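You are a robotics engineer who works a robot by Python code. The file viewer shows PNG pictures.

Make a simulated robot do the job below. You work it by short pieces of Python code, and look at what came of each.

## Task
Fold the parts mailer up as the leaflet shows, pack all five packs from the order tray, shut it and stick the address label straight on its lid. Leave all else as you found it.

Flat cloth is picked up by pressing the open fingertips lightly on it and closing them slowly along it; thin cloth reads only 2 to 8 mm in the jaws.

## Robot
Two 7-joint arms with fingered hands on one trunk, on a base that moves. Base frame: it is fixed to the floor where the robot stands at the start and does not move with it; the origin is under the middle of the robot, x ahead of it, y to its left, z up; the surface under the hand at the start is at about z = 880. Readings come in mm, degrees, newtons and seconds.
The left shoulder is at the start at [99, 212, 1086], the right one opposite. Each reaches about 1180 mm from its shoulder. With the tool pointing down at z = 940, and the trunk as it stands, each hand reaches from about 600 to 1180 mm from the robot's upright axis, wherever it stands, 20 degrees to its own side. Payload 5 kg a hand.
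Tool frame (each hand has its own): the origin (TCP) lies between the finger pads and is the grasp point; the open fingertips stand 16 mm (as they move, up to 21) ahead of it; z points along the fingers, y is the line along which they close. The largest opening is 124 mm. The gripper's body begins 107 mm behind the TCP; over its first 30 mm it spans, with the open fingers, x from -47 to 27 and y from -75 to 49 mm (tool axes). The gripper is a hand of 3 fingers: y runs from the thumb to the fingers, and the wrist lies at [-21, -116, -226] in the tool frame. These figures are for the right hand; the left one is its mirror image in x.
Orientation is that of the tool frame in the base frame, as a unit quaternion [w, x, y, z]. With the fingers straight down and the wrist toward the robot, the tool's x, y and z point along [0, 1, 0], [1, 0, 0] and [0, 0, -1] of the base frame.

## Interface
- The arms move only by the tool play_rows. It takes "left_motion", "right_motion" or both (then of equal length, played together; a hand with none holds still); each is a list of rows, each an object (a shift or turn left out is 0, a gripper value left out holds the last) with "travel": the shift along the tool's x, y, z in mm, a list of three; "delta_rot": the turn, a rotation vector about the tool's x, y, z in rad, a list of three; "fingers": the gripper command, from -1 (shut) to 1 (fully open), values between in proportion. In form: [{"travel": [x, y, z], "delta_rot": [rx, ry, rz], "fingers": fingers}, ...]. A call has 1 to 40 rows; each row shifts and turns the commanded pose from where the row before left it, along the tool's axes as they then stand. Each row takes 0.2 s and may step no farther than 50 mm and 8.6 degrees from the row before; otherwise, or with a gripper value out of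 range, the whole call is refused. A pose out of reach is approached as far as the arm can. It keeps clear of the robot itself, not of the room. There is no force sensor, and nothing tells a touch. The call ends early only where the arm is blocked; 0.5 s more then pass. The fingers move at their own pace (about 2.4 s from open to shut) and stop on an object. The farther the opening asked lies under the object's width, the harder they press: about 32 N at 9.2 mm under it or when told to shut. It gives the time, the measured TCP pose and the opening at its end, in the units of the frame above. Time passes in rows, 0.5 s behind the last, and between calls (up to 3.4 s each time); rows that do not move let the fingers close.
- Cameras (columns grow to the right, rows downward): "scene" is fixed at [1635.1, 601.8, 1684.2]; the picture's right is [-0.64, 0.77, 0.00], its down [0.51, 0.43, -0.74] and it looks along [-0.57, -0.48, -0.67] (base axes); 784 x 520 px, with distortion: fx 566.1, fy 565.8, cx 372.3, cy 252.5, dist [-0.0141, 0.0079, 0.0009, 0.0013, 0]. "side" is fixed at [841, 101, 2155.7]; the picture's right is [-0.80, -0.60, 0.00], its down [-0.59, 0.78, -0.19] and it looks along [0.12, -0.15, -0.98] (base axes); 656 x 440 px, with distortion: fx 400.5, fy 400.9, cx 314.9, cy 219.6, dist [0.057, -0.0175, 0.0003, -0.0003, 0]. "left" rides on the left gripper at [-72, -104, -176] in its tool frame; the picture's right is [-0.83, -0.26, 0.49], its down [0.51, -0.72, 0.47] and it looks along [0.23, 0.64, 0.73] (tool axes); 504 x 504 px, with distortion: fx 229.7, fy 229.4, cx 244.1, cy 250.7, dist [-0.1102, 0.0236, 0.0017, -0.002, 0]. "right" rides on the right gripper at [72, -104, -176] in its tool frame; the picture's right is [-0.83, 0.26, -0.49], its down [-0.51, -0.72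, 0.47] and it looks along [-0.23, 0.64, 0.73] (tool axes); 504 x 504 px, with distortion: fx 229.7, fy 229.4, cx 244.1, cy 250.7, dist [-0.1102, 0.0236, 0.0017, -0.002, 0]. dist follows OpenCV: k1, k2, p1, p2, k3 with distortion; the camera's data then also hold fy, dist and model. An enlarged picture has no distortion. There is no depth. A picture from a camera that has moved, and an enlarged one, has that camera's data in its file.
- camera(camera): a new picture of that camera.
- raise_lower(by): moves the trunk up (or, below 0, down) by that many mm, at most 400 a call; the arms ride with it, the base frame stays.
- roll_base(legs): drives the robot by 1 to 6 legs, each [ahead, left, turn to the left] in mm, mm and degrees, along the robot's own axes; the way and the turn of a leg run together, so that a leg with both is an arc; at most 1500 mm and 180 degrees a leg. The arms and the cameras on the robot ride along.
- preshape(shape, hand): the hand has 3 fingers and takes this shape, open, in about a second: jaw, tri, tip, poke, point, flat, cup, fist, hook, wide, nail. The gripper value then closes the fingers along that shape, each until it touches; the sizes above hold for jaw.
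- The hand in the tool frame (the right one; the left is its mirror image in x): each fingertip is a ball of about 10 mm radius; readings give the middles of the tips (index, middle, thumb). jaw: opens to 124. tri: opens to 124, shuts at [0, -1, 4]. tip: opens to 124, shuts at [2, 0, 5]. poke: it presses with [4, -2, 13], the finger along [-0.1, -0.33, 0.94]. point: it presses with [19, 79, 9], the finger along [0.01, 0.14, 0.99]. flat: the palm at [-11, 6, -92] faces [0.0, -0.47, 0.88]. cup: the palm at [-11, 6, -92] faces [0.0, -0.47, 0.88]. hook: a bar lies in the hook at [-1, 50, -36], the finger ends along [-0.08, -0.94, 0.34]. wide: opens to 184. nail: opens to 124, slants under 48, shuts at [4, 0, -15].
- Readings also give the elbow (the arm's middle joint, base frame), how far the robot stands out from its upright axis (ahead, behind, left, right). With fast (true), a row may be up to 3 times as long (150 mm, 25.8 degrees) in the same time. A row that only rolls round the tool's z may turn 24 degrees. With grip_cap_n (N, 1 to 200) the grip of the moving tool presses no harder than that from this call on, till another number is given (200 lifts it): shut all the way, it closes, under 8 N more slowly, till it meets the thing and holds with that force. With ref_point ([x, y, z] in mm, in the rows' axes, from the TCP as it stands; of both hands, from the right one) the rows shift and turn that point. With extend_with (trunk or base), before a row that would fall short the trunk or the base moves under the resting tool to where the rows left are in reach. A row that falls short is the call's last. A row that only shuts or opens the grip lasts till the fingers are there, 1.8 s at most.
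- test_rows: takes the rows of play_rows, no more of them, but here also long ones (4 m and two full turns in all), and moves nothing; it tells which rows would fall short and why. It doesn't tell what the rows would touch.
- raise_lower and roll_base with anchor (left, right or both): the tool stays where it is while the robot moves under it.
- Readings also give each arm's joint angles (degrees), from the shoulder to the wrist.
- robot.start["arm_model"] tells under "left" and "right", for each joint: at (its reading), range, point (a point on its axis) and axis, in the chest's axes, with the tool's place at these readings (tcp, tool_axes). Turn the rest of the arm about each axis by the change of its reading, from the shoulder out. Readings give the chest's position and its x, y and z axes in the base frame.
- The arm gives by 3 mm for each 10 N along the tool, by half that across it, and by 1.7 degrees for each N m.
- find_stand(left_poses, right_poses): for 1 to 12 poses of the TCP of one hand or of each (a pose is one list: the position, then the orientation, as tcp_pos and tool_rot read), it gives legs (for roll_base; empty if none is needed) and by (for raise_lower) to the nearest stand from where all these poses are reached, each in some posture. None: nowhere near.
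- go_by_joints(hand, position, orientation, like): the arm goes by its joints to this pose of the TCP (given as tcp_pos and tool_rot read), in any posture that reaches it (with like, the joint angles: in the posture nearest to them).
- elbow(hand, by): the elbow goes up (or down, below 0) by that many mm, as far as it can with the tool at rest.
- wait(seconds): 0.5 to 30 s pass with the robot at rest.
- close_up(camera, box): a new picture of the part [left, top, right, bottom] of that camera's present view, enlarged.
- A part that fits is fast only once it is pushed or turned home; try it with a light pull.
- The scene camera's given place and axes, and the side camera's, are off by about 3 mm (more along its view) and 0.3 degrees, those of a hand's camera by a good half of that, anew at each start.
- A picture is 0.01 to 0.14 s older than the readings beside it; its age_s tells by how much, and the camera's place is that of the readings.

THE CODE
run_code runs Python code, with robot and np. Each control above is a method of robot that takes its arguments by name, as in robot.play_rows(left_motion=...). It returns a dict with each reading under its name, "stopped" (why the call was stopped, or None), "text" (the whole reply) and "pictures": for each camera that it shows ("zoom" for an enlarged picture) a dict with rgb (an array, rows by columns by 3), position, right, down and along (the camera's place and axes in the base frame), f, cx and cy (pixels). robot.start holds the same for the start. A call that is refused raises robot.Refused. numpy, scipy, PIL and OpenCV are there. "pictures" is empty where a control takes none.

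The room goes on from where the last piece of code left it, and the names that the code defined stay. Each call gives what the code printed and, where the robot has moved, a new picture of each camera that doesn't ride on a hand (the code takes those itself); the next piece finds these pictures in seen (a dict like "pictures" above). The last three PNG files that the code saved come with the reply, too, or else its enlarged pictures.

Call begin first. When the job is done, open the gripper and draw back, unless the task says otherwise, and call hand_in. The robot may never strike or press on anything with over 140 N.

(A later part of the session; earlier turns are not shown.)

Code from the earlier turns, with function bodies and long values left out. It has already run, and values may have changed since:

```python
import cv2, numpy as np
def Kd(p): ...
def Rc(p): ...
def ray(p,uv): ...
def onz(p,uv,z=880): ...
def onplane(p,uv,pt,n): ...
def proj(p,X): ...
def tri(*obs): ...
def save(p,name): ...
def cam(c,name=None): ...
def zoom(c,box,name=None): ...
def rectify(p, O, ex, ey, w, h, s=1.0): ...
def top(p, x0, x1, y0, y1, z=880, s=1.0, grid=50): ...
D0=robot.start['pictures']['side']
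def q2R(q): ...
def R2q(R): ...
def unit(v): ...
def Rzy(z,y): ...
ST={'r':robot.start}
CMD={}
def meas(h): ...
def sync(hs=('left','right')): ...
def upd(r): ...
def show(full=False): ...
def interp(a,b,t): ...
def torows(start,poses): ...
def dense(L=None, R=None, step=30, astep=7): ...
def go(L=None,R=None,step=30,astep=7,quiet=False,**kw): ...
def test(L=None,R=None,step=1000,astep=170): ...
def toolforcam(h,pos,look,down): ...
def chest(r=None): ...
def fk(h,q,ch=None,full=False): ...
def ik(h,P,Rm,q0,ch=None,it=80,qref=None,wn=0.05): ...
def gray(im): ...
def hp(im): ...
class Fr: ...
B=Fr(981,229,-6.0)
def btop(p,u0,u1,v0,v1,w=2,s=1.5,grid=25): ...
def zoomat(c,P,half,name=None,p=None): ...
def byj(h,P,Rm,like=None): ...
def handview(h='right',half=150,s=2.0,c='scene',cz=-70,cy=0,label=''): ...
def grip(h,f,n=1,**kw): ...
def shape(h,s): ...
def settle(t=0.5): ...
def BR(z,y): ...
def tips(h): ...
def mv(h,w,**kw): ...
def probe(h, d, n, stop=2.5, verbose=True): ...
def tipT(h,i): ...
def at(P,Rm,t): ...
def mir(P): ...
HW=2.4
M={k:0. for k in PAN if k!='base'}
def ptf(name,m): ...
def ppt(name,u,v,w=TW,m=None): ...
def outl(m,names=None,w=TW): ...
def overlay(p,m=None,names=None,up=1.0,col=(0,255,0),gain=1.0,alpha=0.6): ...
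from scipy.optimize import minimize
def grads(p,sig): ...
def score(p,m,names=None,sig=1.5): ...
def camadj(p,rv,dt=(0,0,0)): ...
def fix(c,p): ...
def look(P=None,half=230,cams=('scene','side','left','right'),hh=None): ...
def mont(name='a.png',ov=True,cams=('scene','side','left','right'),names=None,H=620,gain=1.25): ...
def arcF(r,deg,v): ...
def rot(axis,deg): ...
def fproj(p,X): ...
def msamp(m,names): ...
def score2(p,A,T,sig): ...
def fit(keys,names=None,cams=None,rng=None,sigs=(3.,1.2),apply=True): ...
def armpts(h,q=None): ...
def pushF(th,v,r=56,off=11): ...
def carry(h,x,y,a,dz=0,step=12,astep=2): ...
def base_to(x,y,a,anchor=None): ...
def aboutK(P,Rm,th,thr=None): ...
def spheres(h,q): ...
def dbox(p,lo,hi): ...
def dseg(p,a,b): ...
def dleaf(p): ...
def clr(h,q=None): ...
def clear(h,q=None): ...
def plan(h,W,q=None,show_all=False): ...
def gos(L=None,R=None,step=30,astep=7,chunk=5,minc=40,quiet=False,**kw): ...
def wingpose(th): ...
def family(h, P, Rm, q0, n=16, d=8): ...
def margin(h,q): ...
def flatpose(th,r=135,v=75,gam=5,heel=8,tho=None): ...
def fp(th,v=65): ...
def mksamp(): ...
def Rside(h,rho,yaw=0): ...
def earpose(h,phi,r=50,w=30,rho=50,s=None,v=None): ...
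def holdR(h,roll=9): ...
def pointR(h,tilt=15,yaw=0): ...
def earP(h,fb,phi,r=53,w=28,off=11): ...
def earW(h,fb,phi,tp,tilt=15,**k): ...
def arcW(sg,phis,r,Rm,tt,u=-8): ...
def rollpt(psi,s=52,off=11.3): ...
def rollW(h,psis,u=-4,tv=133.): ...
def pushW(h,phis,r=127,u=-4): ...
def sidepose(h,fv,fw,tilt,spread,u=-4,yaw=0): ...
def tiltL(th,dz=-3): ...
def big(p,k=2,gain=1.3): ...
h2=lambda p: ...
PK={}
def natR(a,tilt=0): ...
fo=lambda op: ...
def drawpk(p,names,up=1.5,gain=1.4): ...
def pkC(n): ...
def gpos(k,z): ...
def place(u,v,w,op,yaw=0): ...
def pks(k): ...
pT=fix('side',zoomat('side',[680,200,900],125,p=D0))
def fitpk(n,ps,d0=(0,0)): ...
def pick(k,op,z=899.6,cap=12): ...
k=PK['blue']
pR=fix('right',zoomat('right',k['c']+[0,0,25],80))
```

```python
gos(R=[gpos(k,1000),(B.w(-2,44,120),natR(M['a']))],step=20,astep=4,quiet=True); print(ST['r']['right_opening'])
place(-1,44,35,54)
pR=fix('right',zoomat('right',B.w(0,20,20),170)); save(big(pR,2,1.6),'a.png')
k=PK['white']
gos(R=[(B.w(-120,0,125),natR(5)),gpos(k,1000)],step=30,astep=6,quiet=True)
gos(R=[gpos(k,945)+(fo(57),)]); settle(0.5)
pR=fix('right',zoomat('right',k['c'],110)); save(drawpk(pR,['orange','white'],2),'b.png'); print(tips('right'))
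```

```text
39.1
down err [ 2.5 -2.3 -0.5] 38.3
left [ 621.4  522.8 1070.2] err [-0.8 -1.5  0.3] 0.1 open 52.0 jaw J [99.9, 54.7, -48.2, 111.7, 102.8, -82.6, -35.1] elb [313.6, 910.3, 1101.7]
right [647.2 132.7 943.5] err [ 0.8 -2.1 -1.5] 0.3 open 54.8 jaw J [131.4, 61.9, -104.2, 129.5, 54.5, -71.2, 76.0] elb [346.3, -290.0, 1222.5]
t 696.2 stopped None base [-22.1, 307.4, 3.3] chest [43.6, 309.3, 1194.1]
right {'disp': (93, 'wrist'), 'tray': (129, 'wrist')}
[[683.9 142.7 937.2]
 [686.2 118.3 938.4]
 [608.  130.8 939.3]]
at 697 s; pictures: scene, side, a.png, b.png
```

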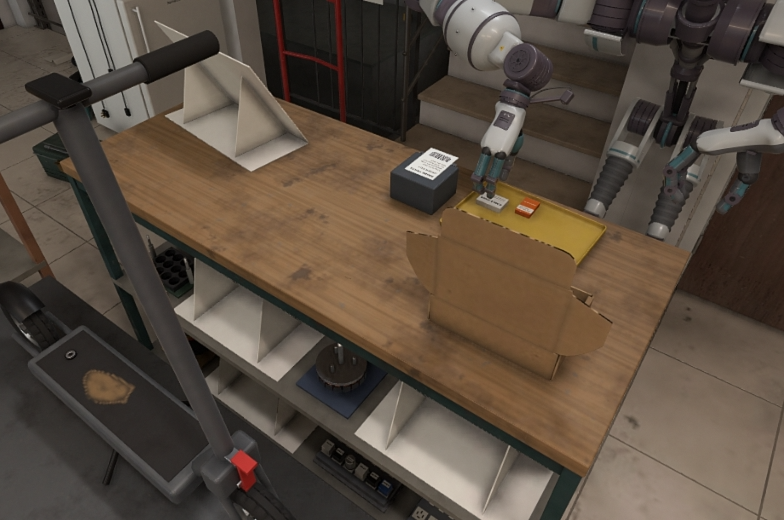

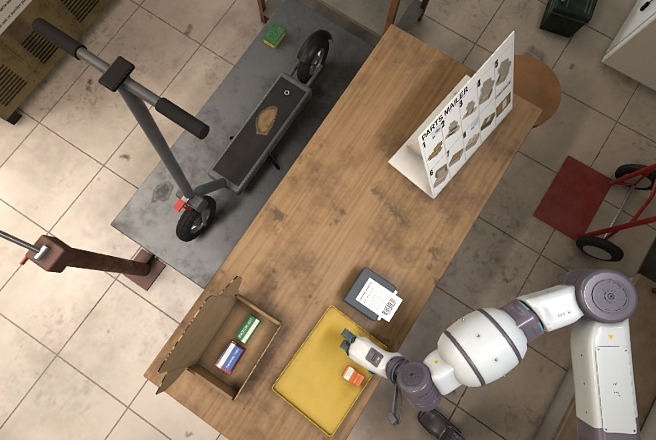

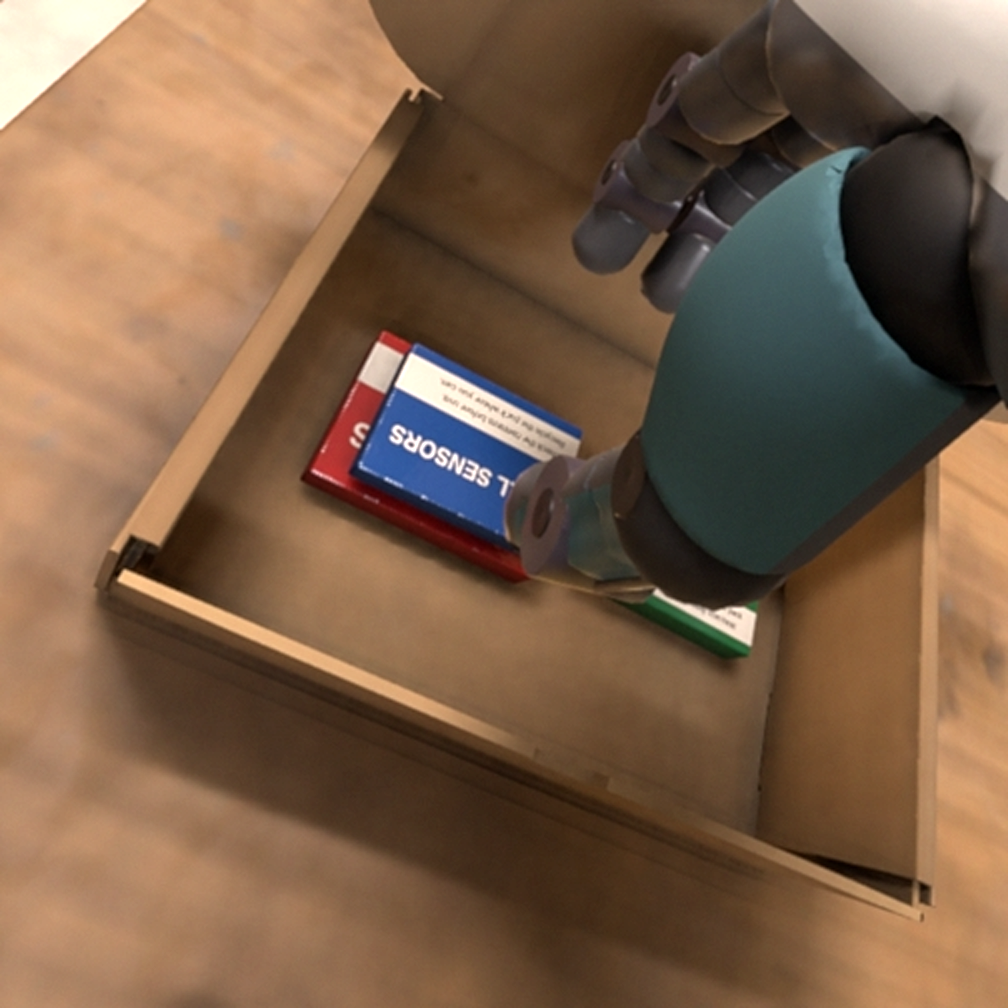

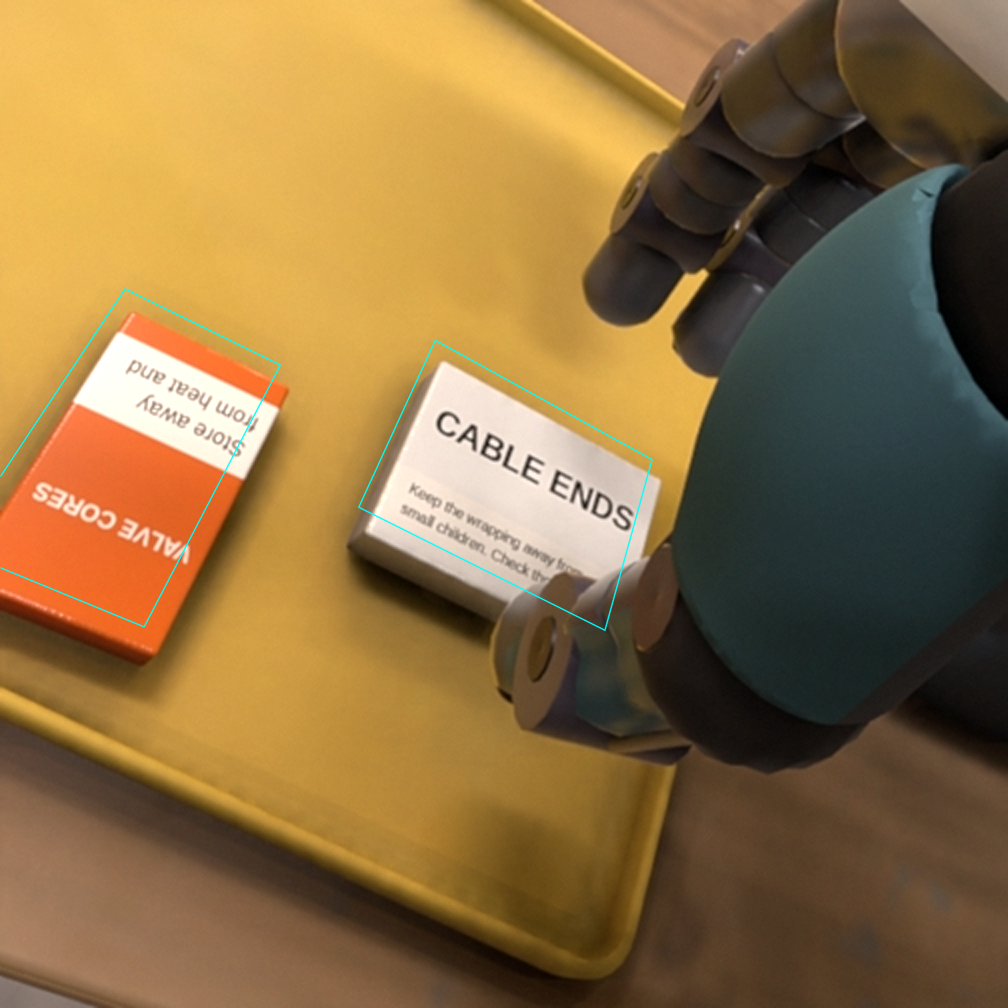

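```python
OFF=np.array([-4.5,-3.,0])
pick(k,56,z=899.4)
pR=fix('right',zoomat('right',k['c']+[0,0,25],80)); save(big(pR,2,1.4),'b.png')
```

```text
down err [-0.5 -1.1  1.6]
grip 38.4 [896.2 895.9 896.7]
lifted 36.6
at 702 s; pictures: scene, side, b.png
```

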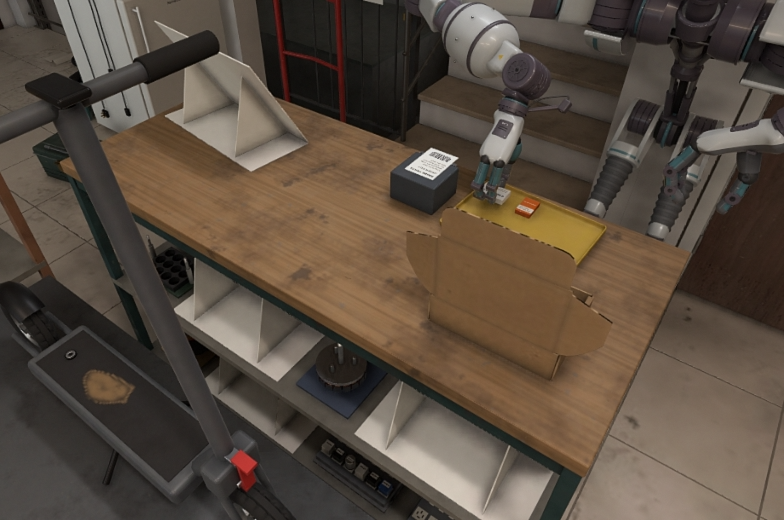

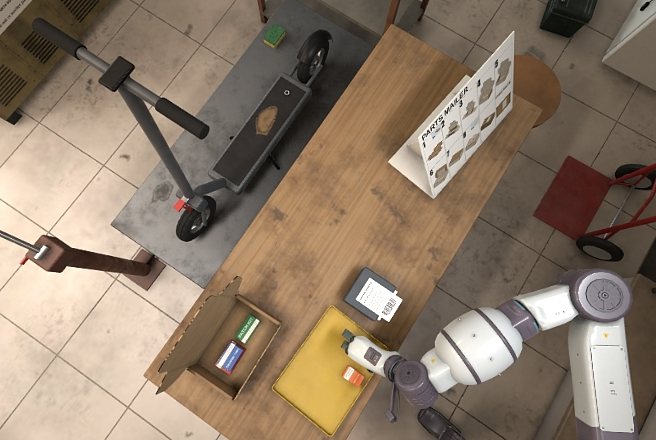

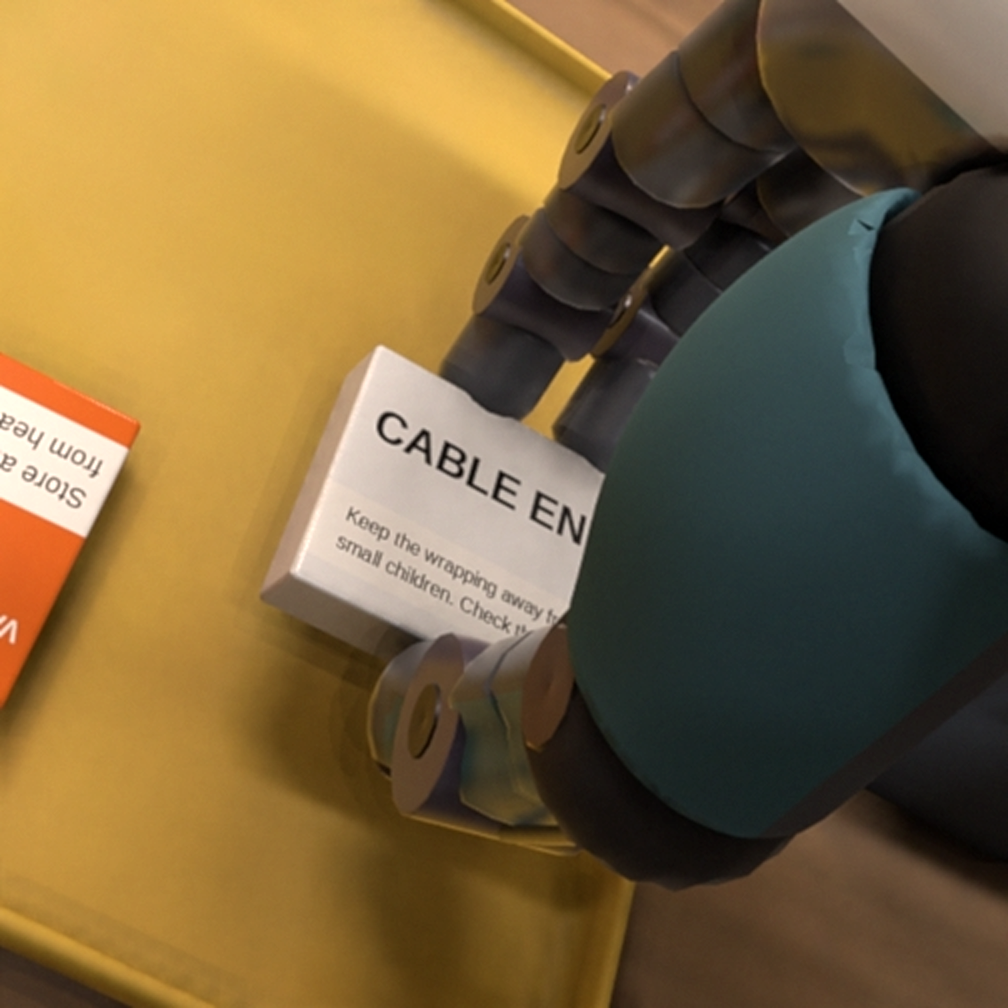

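```python
gos(R=[gpos(k,1000),(B.w(-2,-47,120),natR(M['a']))],step=22,astep=4,quiet=True); print(ST['r']['right_opening'])
place(0,-47,36,52)
pR=fix('right',zoomat('right',B.w(0,-10,20),170)); save(big(pR,2,1.6),'a.png')
k=dict(PK['orange']); k['a']+=90; k['w'],k['l']=k['l'],k['w']; PK['orange2']=k
W=[(B.w(-120,-60,125),natR(35)),gpos(k,1010),gpos(k,945)+(fo(48),)]
plan('right',W+[gpos(k,899)])
gos(R=W,step=30,astep=6); settle(0.5)
pR=fix('right',zoomat('right',k['c'],110)); save(drawpk(pR,['orange'],2),'b.png'); print(tips('right'))
```

```text
37.0
down err [ 0.  -1.4  0.5] 37.0
plan right err 0.0 endq [115.6  57.  -89.9 112.6 109.7 -57.8 -43. ] elbow [ 383.1 -266.9 1151. ] {'table': (116, 'wrist'), 'disp': (78, 'wrist'), 'tray': (85, 'wrist')}
left [ 620.2  524.5 1070.9] err [-2.   0.2  1. ] 0.2 open 52.0 jaw J [100.8, 54.6, -48.0, 111.7, 103.2, -82.9, -34.8] elb [321.0, 911.7, 1095.2]
right [609.3 206.2 943.6] err [-2.3  0.3 -1.4] 0.2 open 47.4 jaw J [117.8, 57.2, -86.8, 113.3, 111.5, -61.5, -40.8] elb [381.9, -265.4, 1165.3]
t 723.1 stopped None base [-22.1, 307.4, 3.3] chest [44.8, 308.3, 1188.9]
right {'disp': (110, 'wrist'), 'tray': (130, 'wrist')}
[[598.9 238.3 939. ]
 [622.8 241.7 939.2]
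 [611.7 170.8 939.5]]
at 724 s; pictures: scene, side, a.png, b.png
```

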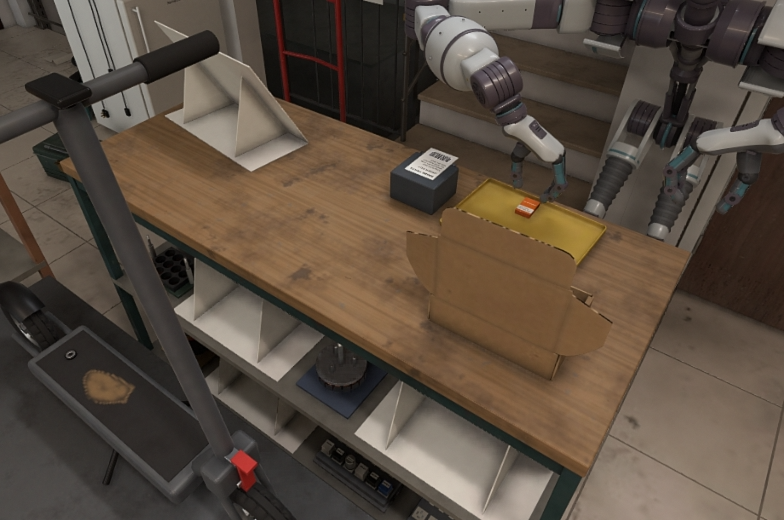

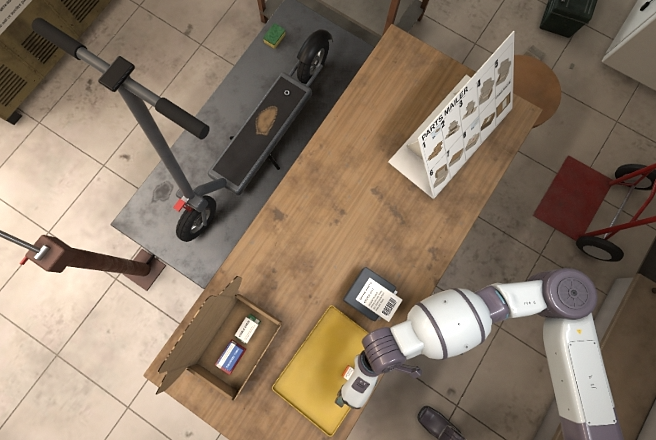

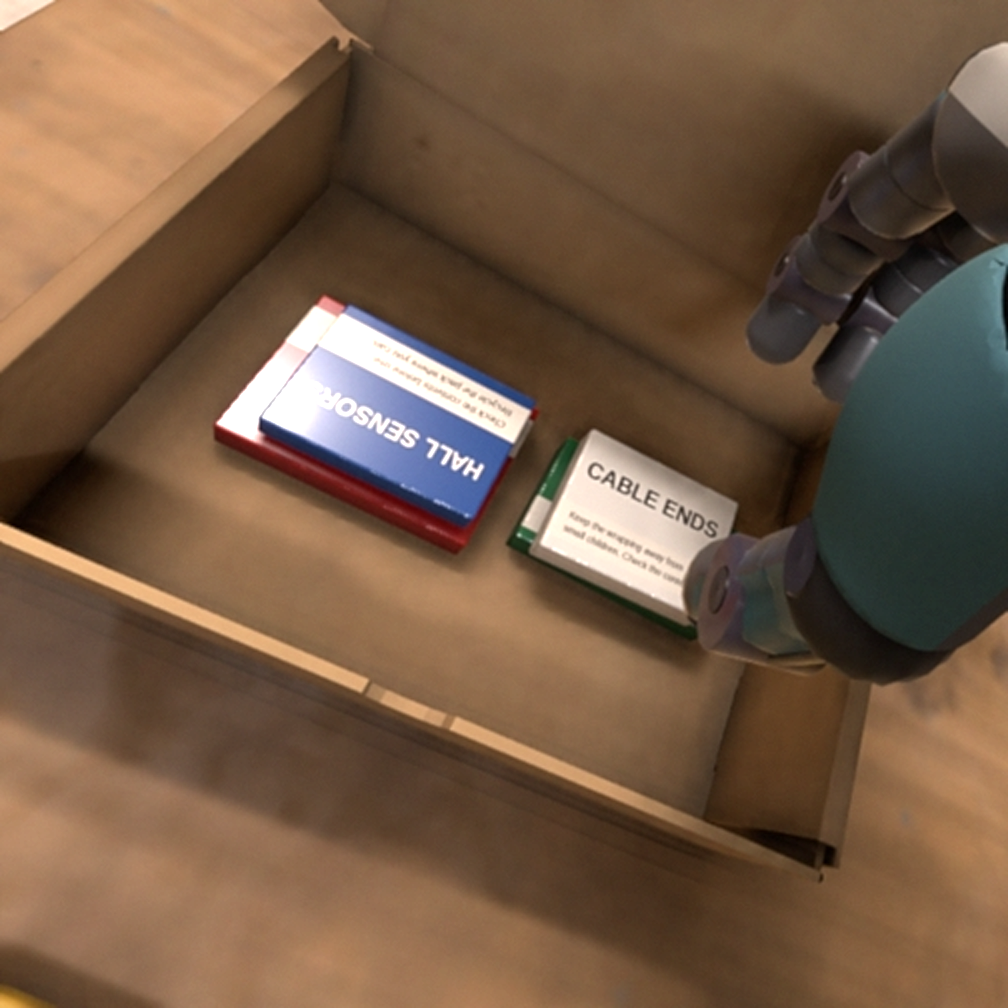

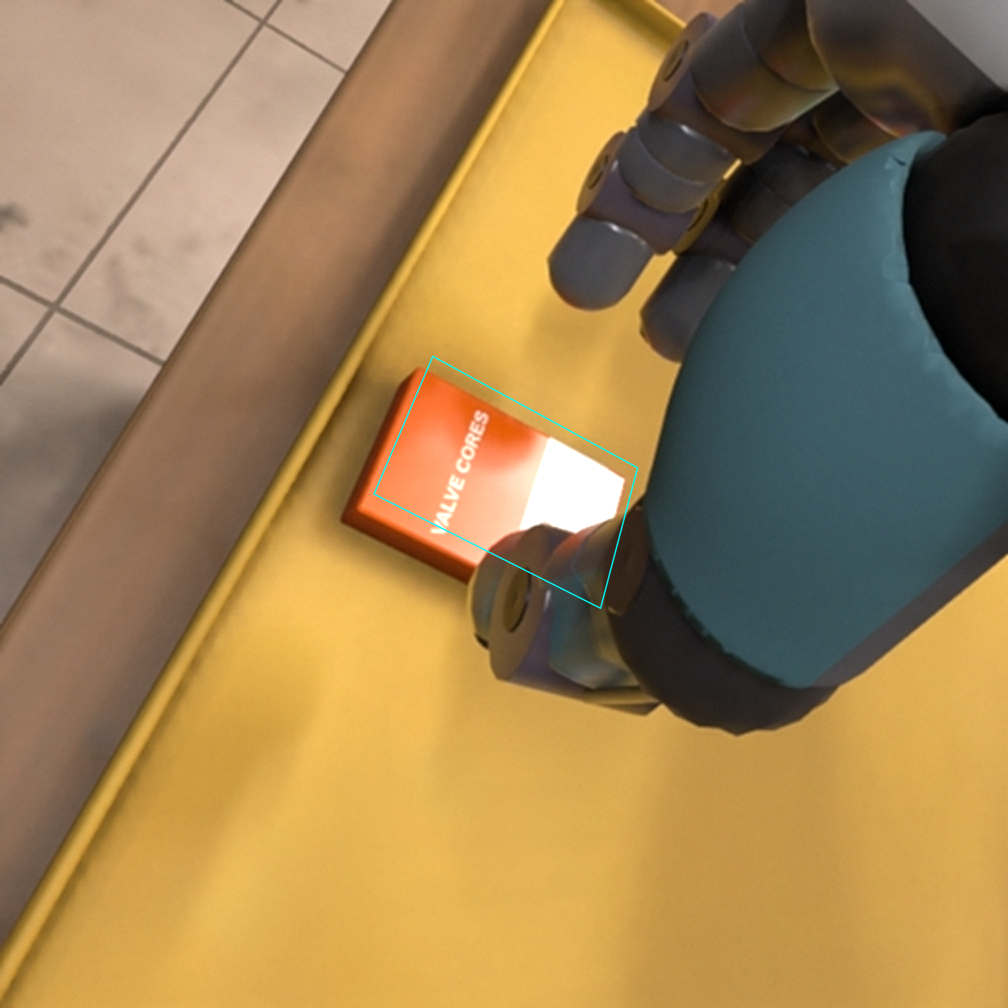

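```python
OFF=np.array([-2.5,-3.5,0])
pick(k,48,z=899.2,cap=10)
pR=fix('right',zoomat('right',k['c']+[0,0,25],80)); save(big(pR,2,1.3),'b.png')
```

```text
down err [ 0.4 -0.4  1.8]
grip 32.3 [896.7 895.5 898.1]
lifted 32.3
at 729 s; pictures: scene, side, b.png
```

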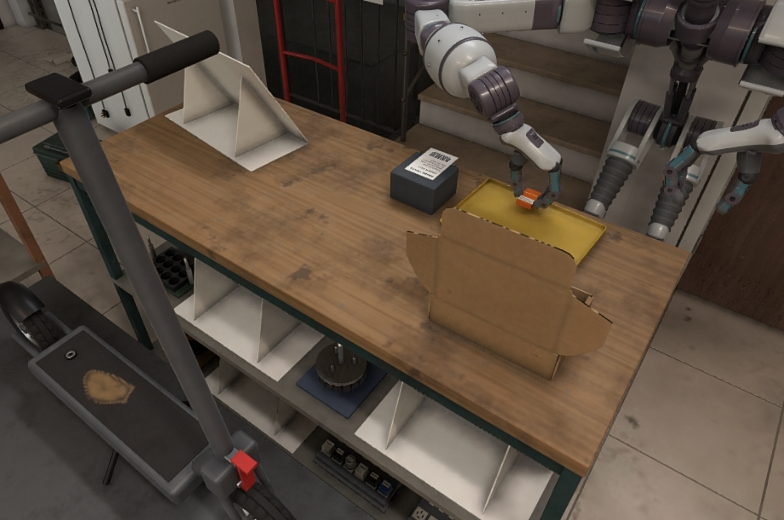

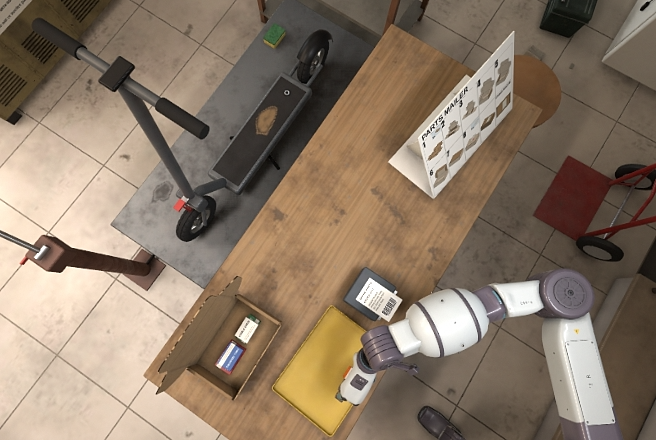

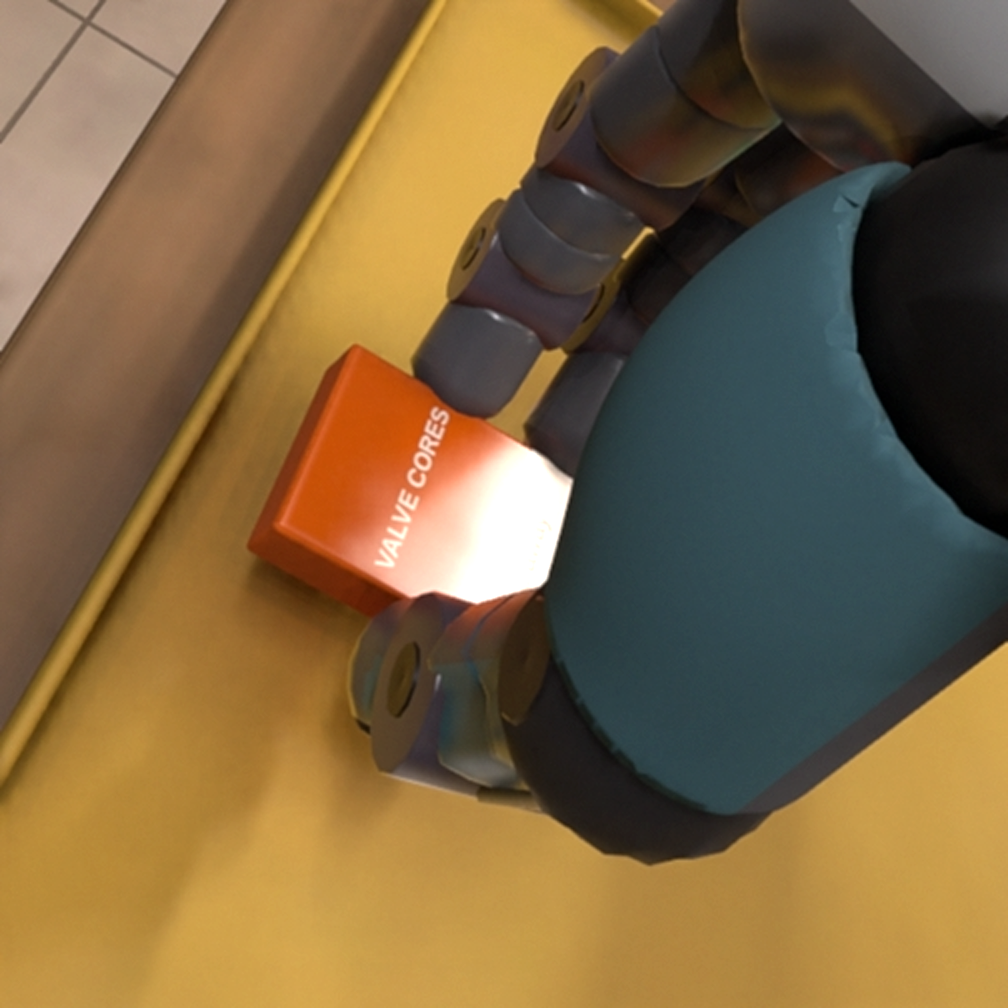

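```python
gos(R=[gpos(k,960),(np.array([700,250,1000.]),natR(45)),(B.w(-110,30,122),natR(M['a'])),(B.w(-2,42,120),natR(M['a']))],step=22,astep=5,quiet=True); print(ST['r']['right_opening'])
place(-1,42,49,46)
gos(R=[(B.w(-20,-70,170),natR(M['a']))],quiet=True)
pR=fix('right',zoomat('right',B.w(0,0,40),190)); save(big(pR,2,1.5),'a.png')
```

```text
32.3
down err [ 0.5  0.  -1.7] 31.2
at 746 s; pictures: scene, side, a.png
```

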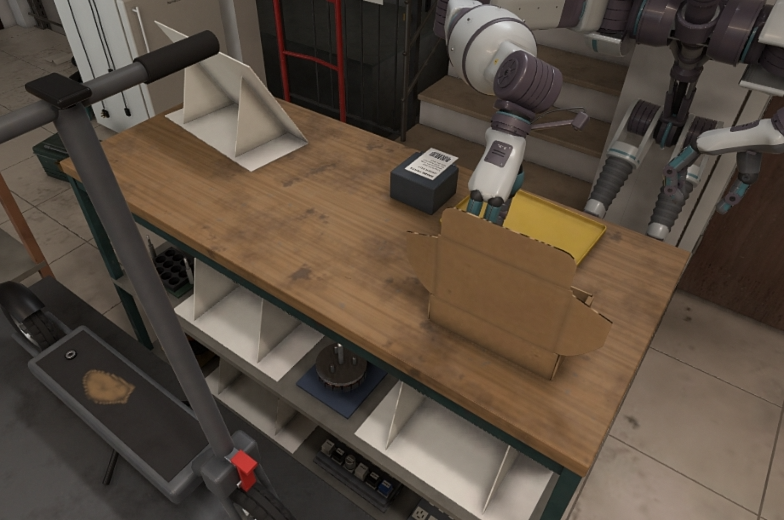

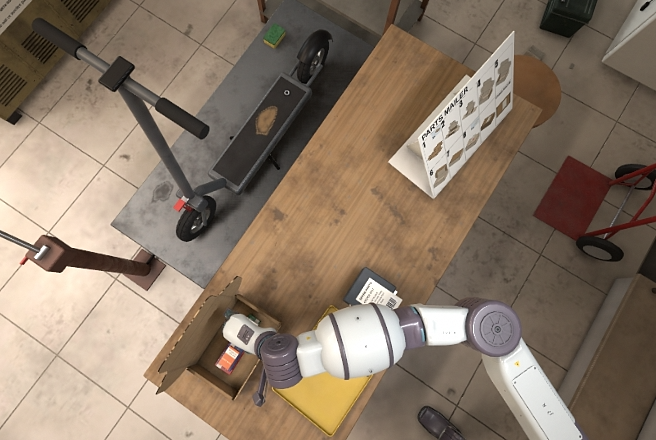

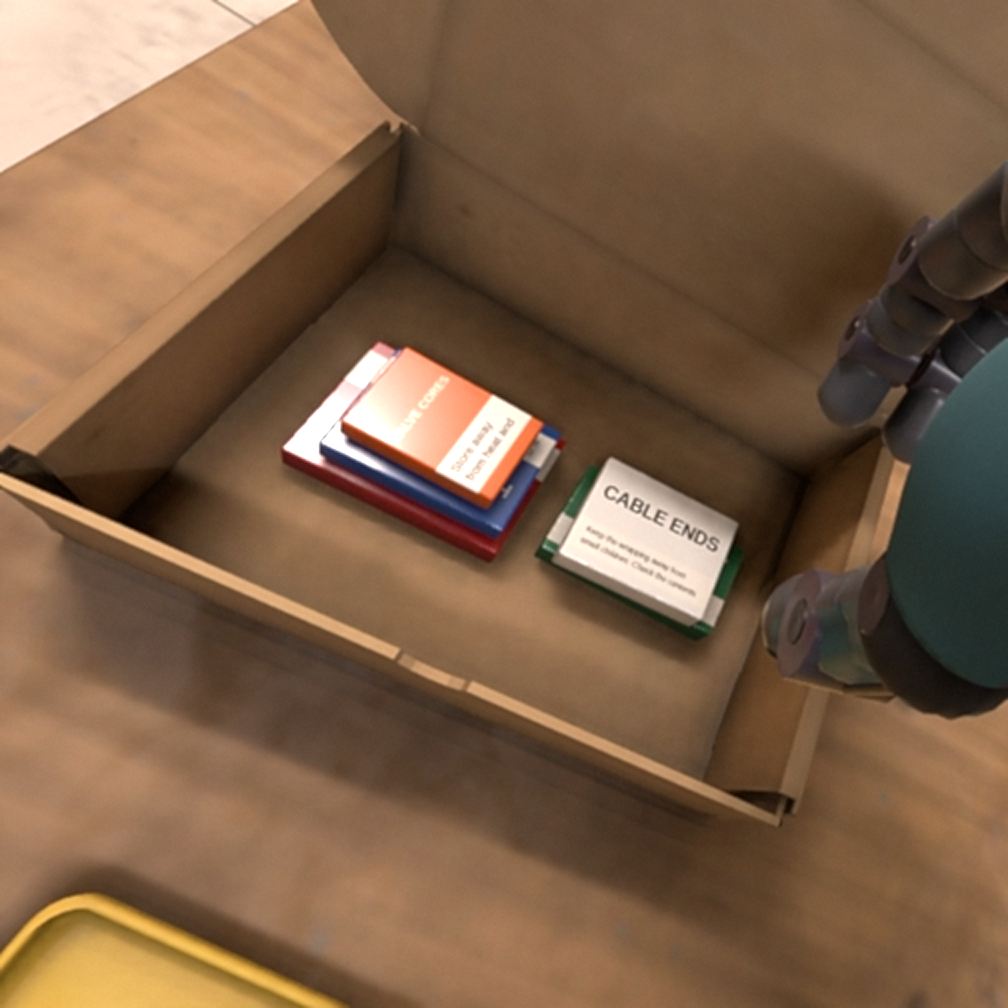

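```python
gos(R=[(B.w(-230,-50,230),natR(M['a']),fo(30))],quiet=True,grip_cap_n=200)
base_to(150,330,3.3)
RLp=pointR('left',0)
gos(L=[(B.w(-20,130,130),RLp,fo(36))],quiet=True)
look(B.w(20,0,110),260)
fit(['x','y','a'],names=['base','F','K','SL','PL','IL','SR','PR','IR'],sigs=(2,1.0),cams=['right','left'],apply=False)
fit(['x','y','a'],names=['base','F','K','SL','PL','IL','SR','PR','IR'],sigs=(2,1.0))
fit(['K','lid','wL','wR','flap'],names=['K','lid','flap','wL','wR'],sigs=(2,1.))
mont('a.png')
print(B.b(ppt('flap',356,0,HW)),B.b(ppt('flap',300,0,HW)),B.b(ppt('lid',150.5,0,HW)),HW)
```

```text
left [ 792.4  545.5 1072.2] err [0. 0. 0.] 0.0 open 52.0 jaw J [100.9, 54.6, -48.0, 111.6, 103.2, -83.0, -34.8] elb [491.8, 934.3, 1097.2]
right [ 892.   288.  1112.3] err [0. 0. 0.] 0.0 open 30.8 jaw J [137.2, 42.4, -89.2, 112.4, 70.6, -82.4, 69.0] elb [625.6, -153.7, 1283.6]
t 751.9 stopped None base [148.9, 326.9, 2.9] chest [215.8, 332.3, 1188.8]
fit {'x': 941.9, 'y': 340.2, 'a': 5.7} 1300
fit {'x': 943.7, 'y': 341.7, 'a': 5.7} 2199
fit {'K': 86.8, 'lid': -1.5, 'wL': 0.0, 'wR': 9.2, 'flap': 3.3} 1071
[ 94.1   0.  281.3] [ 92.8   0.  225.3] [80.6  0.  76.3] 2.4
at 755 s; pictures: scene, side, a.png
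```

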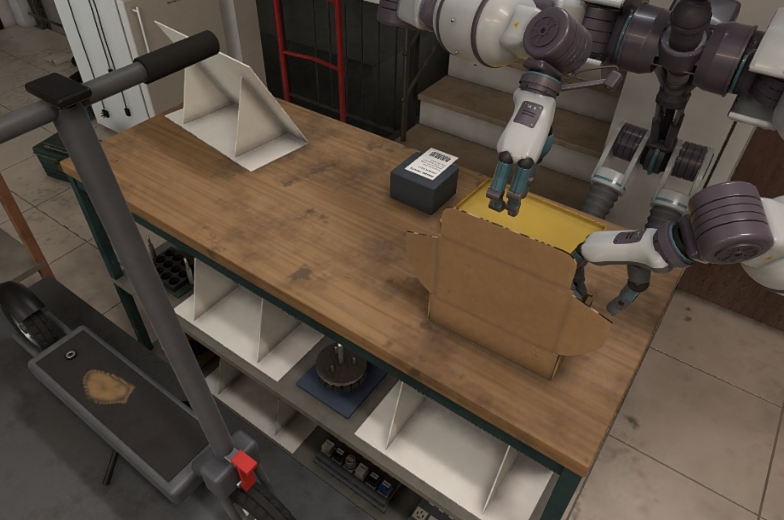

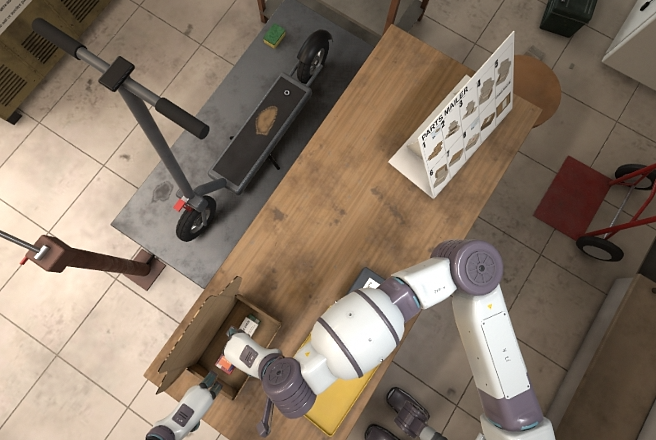

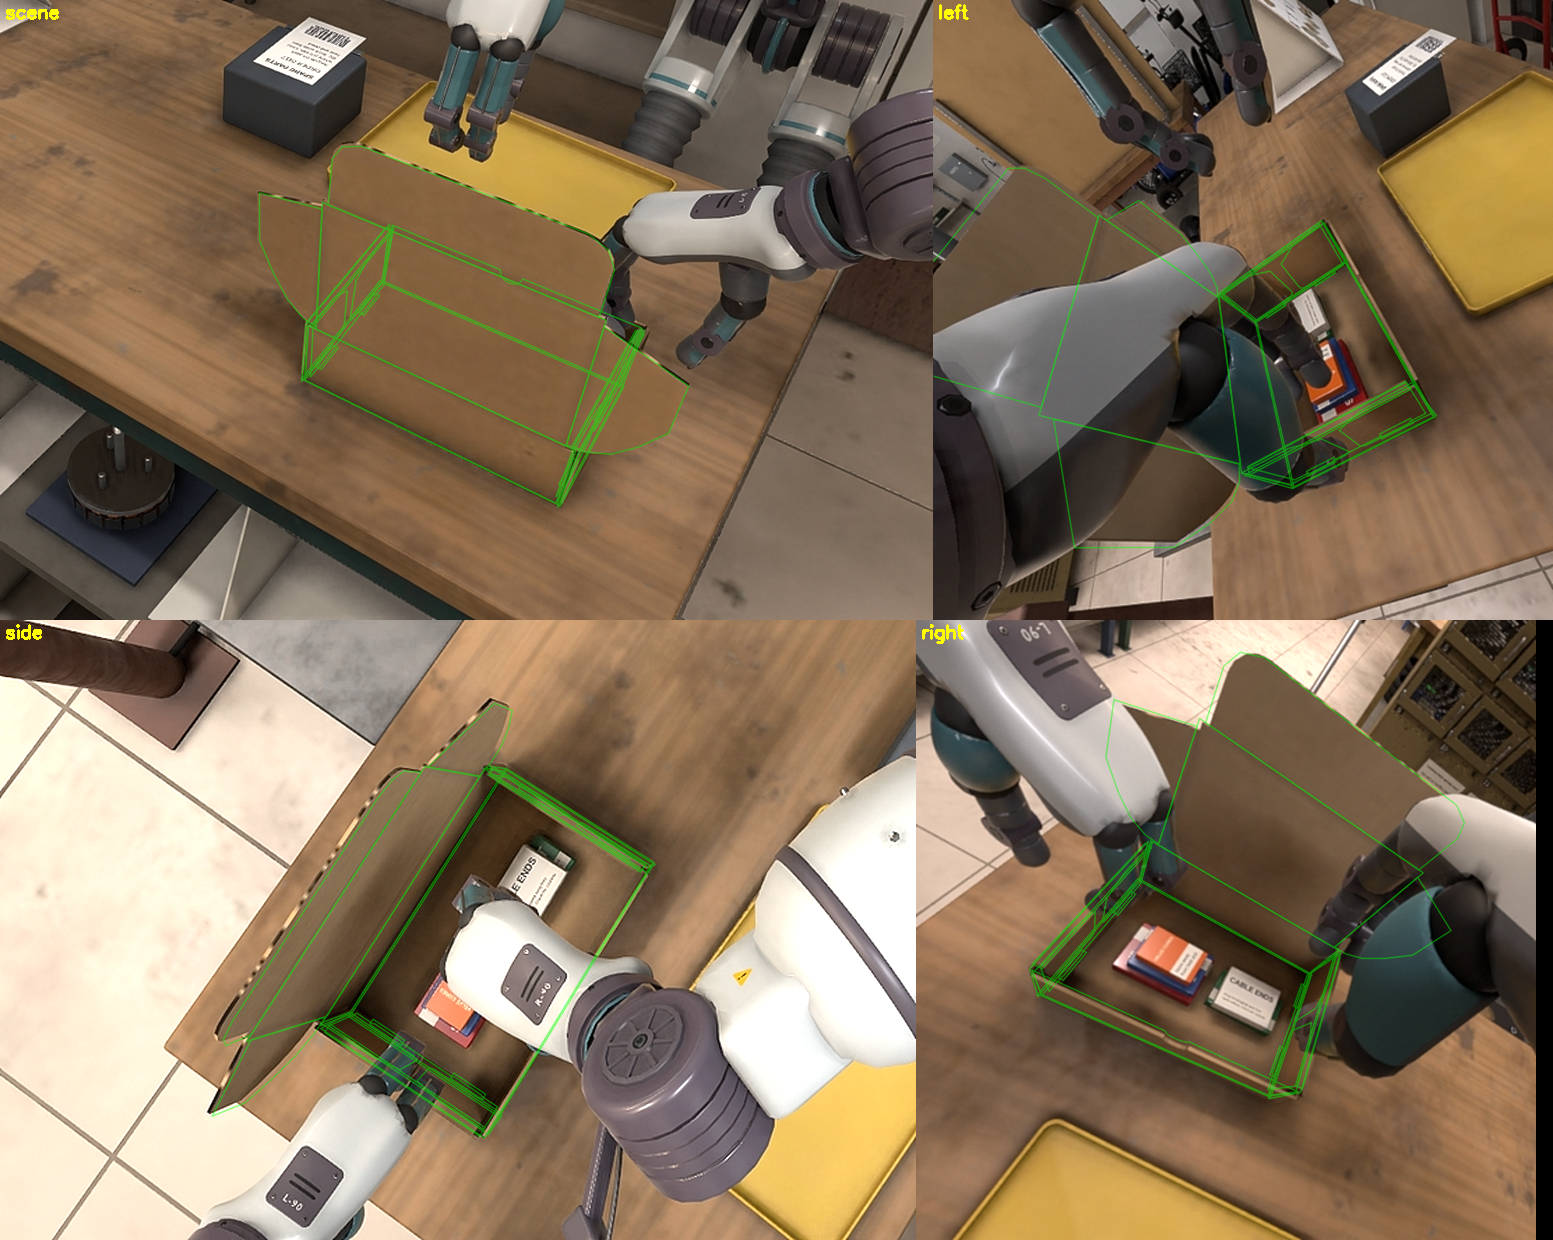

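```python
M.update(x=943,y=341,a=5.7);B.set(943,341,5.7)
RLp=pointR('left',0)
go(L=[(B.w(-14,118.5,100),RLp,fo(28)),(B.w(-14,118.5,63),RLp)],step=15,quiet=True)
grip('left',-1,grip_cap_n=200); settle(0.5)
go(L=[(B.w(-14,118.5,55),RLp)],step=2,quiet=True)
LH=np.array([80.6,76.3])
def chain(lam,phi,d=55,off=0):
    l=np.radians(lam);a=np.radians(lam-phi)
    return LH+149.5*np.array([-np.cos(l),np.sin(l)])+d*np.array([-np.cos(a),np.sin(a)])+off*np.array([np.sin(a),np.cos(a)])
def flapP(lam,phi,lead,v=-20,d=55,back=0):
    u,w=chain(lam,phi,d+back); return at(B.w(u,v,w),natR(M['a'],90-(lam-phi)+lead),[-1.5,0,4.3])
FP=[(94.7,3.3,0),(96,10,6),(97,18,8),(98,28,6),(98.5,38,3),(99,48,0),(99.5,58,-3),(100,68,-6),(100,78,-9),(100,88,-12),(100,97,-14)]
W0=[(B.w(-40,-20,335),natR(M['a'])),flapP(94.7,3.3,0,back=50)+(fo(34),),flapP(94.7,3.3,0)]
plan('right',W0); plan('right',W0+[flapP(*f) for f in FP])
gos(R=W0[:2],quiet=True); settle(0.5)
go(R=W0[2:],step=10)
print(B.b(tips('right')),B.b(tips('left')))
look(B.w(70,-20,230),150)
mont('a.png')
```

```text
plan right err 0.0 endq [137.3  28.3 -88.4  82.2  74.7 -78.9  52.8] elbow [ 675.4  -50.3 1301.4] {}
plan right err 0.0 endq [ 118.7   40.4 -102.1  117.6  -31.   -80.6  105.7] elbow [ 645.5 -140.5 1154.3] {'table': (113, 'j6'), 'disp': (63, 'fore'), 'tray': (82, 'j6')}
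left [917.4 457.9 941.9] err [0.1 0.4 6.9] 0.4 open 5.1 jaw J [98.2, 36.9, -56.7, 89.3, 95.4, -79.8, -41.8] elb [580.1, 828.0, 1043.6]
right [1039.4  334.  1164.4] err [ 0.7  2.  -0.2] 0.5 open 35.5 jaw J [136.7, 28.2, -87.8, 81.9, 74.6, -78.8, 52.4] elb [678.1, -45.5, 1300.5]
t 766.4 stopped None base [148.8, 326.9, 2.9] chest [215.1, 330.9, 1190.3]
[[122.5  -9.3 278.5]
 [121.3 -32.3 278. ]
 [ 67.7 -16.4 282.3]] [[-29.  108.   56.4]
 [  2.3 106.4  57.9]
 [-16.9 131.2  59.6]]
at 766 s; pictures: scene, side, a.png
```

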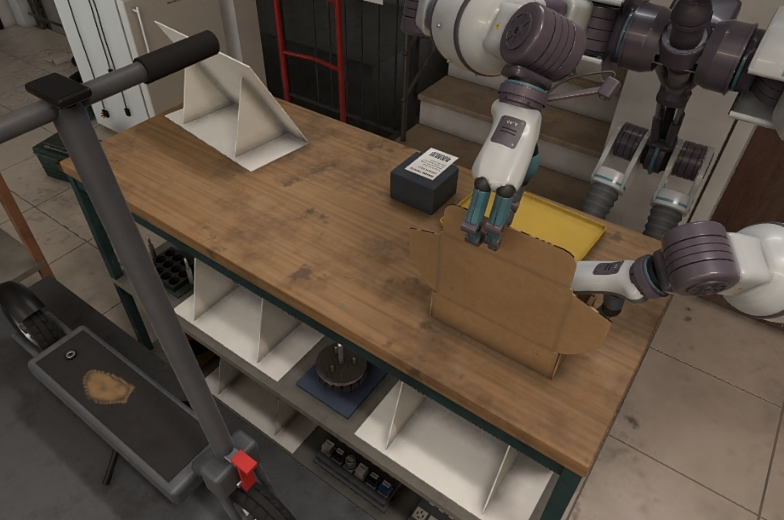

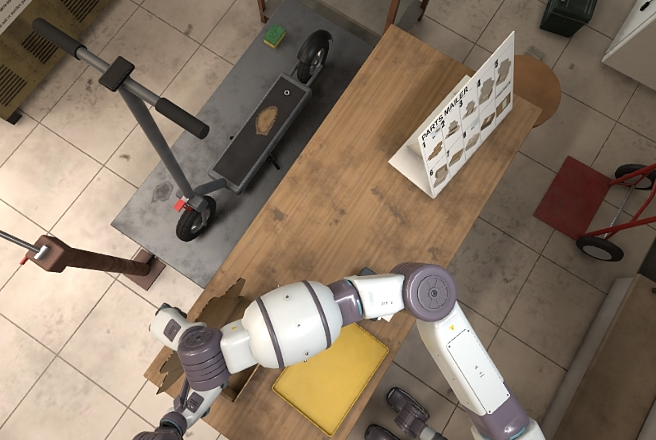

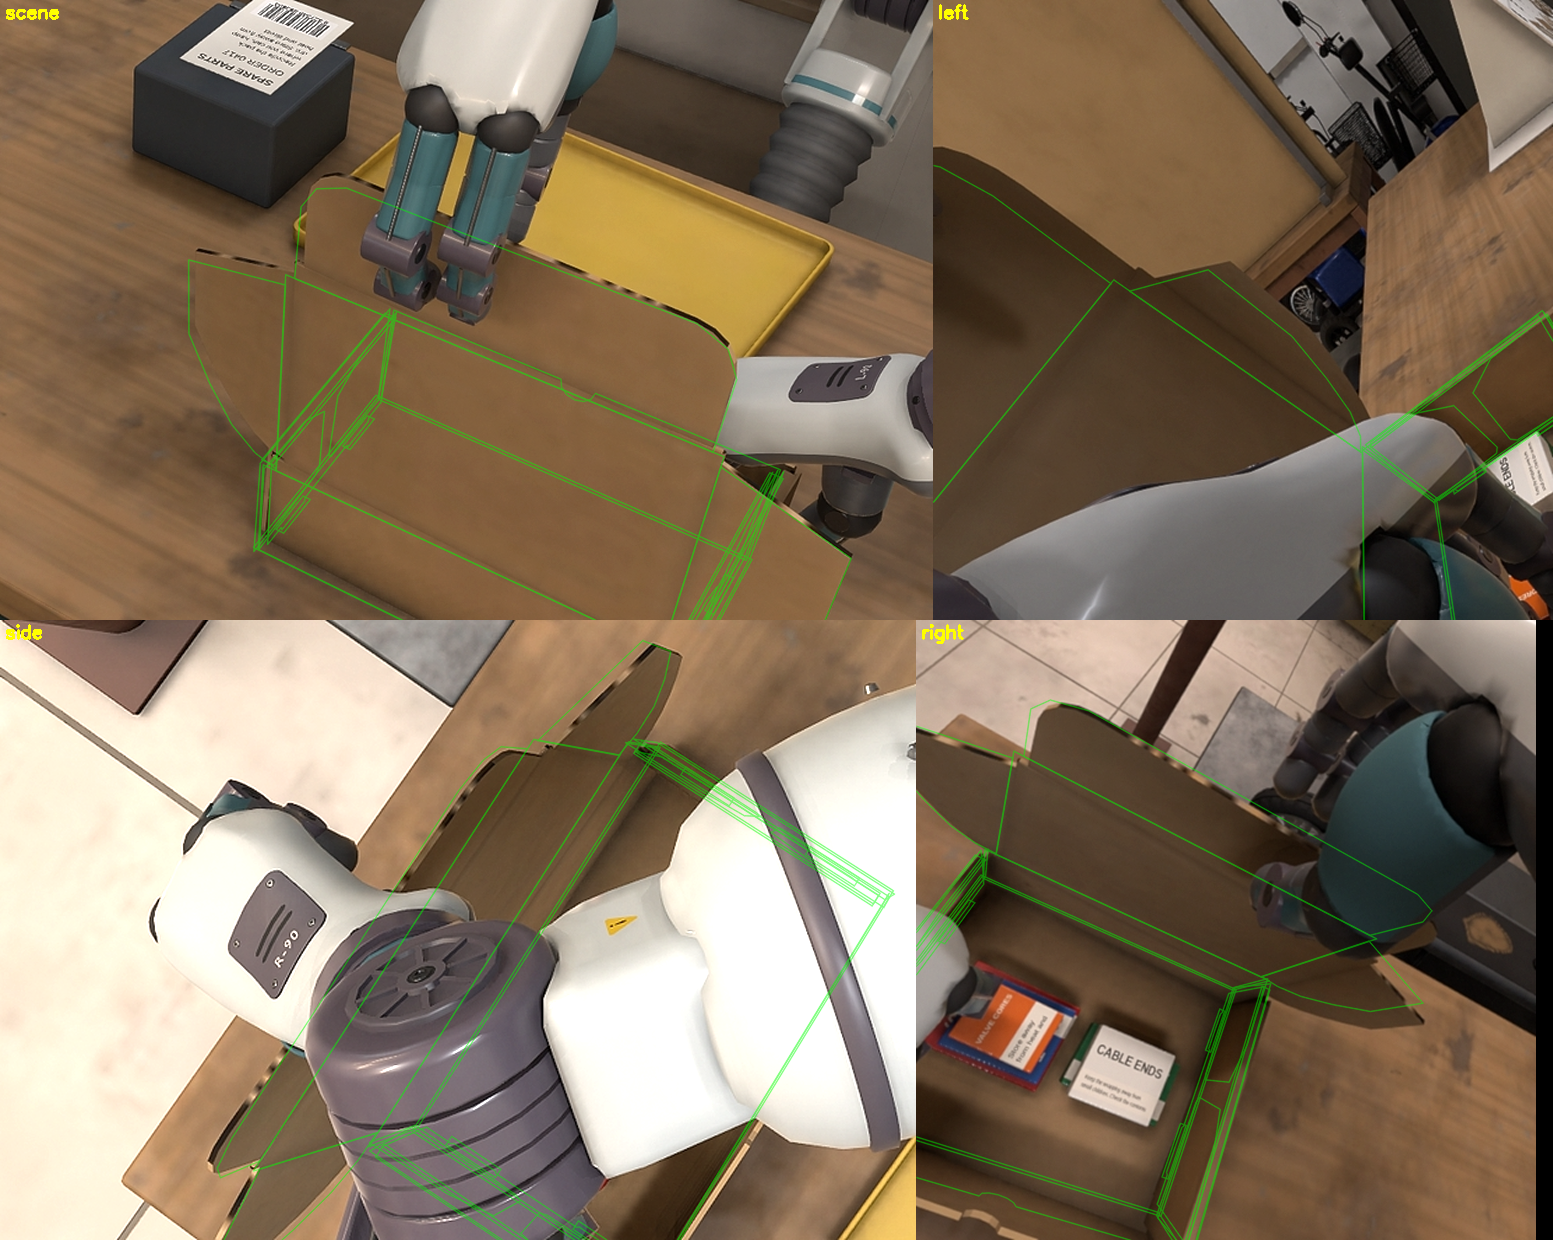

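```python
look(B.w(20,0,130),260)
fit(['x','y','a'],rng={'a':(2,7)},sigs=(3,2,1.0))
fit(['lid','flap'],names=['lid','flap','wL','wR'],sigs=(2,1.),apply=False)
go(R=[flapP(94.7,3.3,0)],quiet=True)
grip('right',-1,grip_cap_n=200); settle(0.5); print(ST['r']['right_opening'],B.b(tips('right')))
gos(R=[flapP(*f) for f in FP[1:6]],step=6,astep=5,chunk=10); settle(0.5)
print(ST['r']['right_opening'],B.b(tips('right')))
look(B.w(70,0,200),190)
M.update(lid=-6,flap=45)
fit(['lid','flap'],names=['lid','flap','wL','wR'],rng={'lid':(-12,15),'flap':(0,60)},sigs=(2,1.))
mont('a.png')
```

```text
fit {'x': 937.1, 'y': 341.3, 'a': 3.7} 3144
fit {'lid': -1.5, 'flap': 3.3} 858
0.0 [[100.4  -9.1 278.6]
 [ 99.6 -30.6 278.5]
 [ 83.  -17.7 280.8]]
left [916.5 458.6 941.1] err [-0.8  1.1  6.1] 0.5 open 5.7 jaw J [98.2, 36.9, -56.6, 89.1, 95.5, -79.9, -42.1] elb [581.8, 825.1, 1038.1]
right [1000.8  328.6 1158.9] err [-4.1  1.4  8.9] 0.6 open 0.0 jaw J [133.2, 39.4, -94.4, 114.4, 23.7, -73.8, 87.3] elb [645.1, -132.9, 1257.6]
t 772.8 stopped None base [148.9, 326.9, 2.9] chest [213.8, 332.7, 1190.1]
right {}
0.0 [[ 72.4  -8.4 278.7]
 [ 71.6 -34.3 279.6]
 [ 57.  -17.6 271.9]]
fit {'lid': 2.5, 'flap': 20.0} 708
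at 773 s; pictures: scene, side, a.png
```

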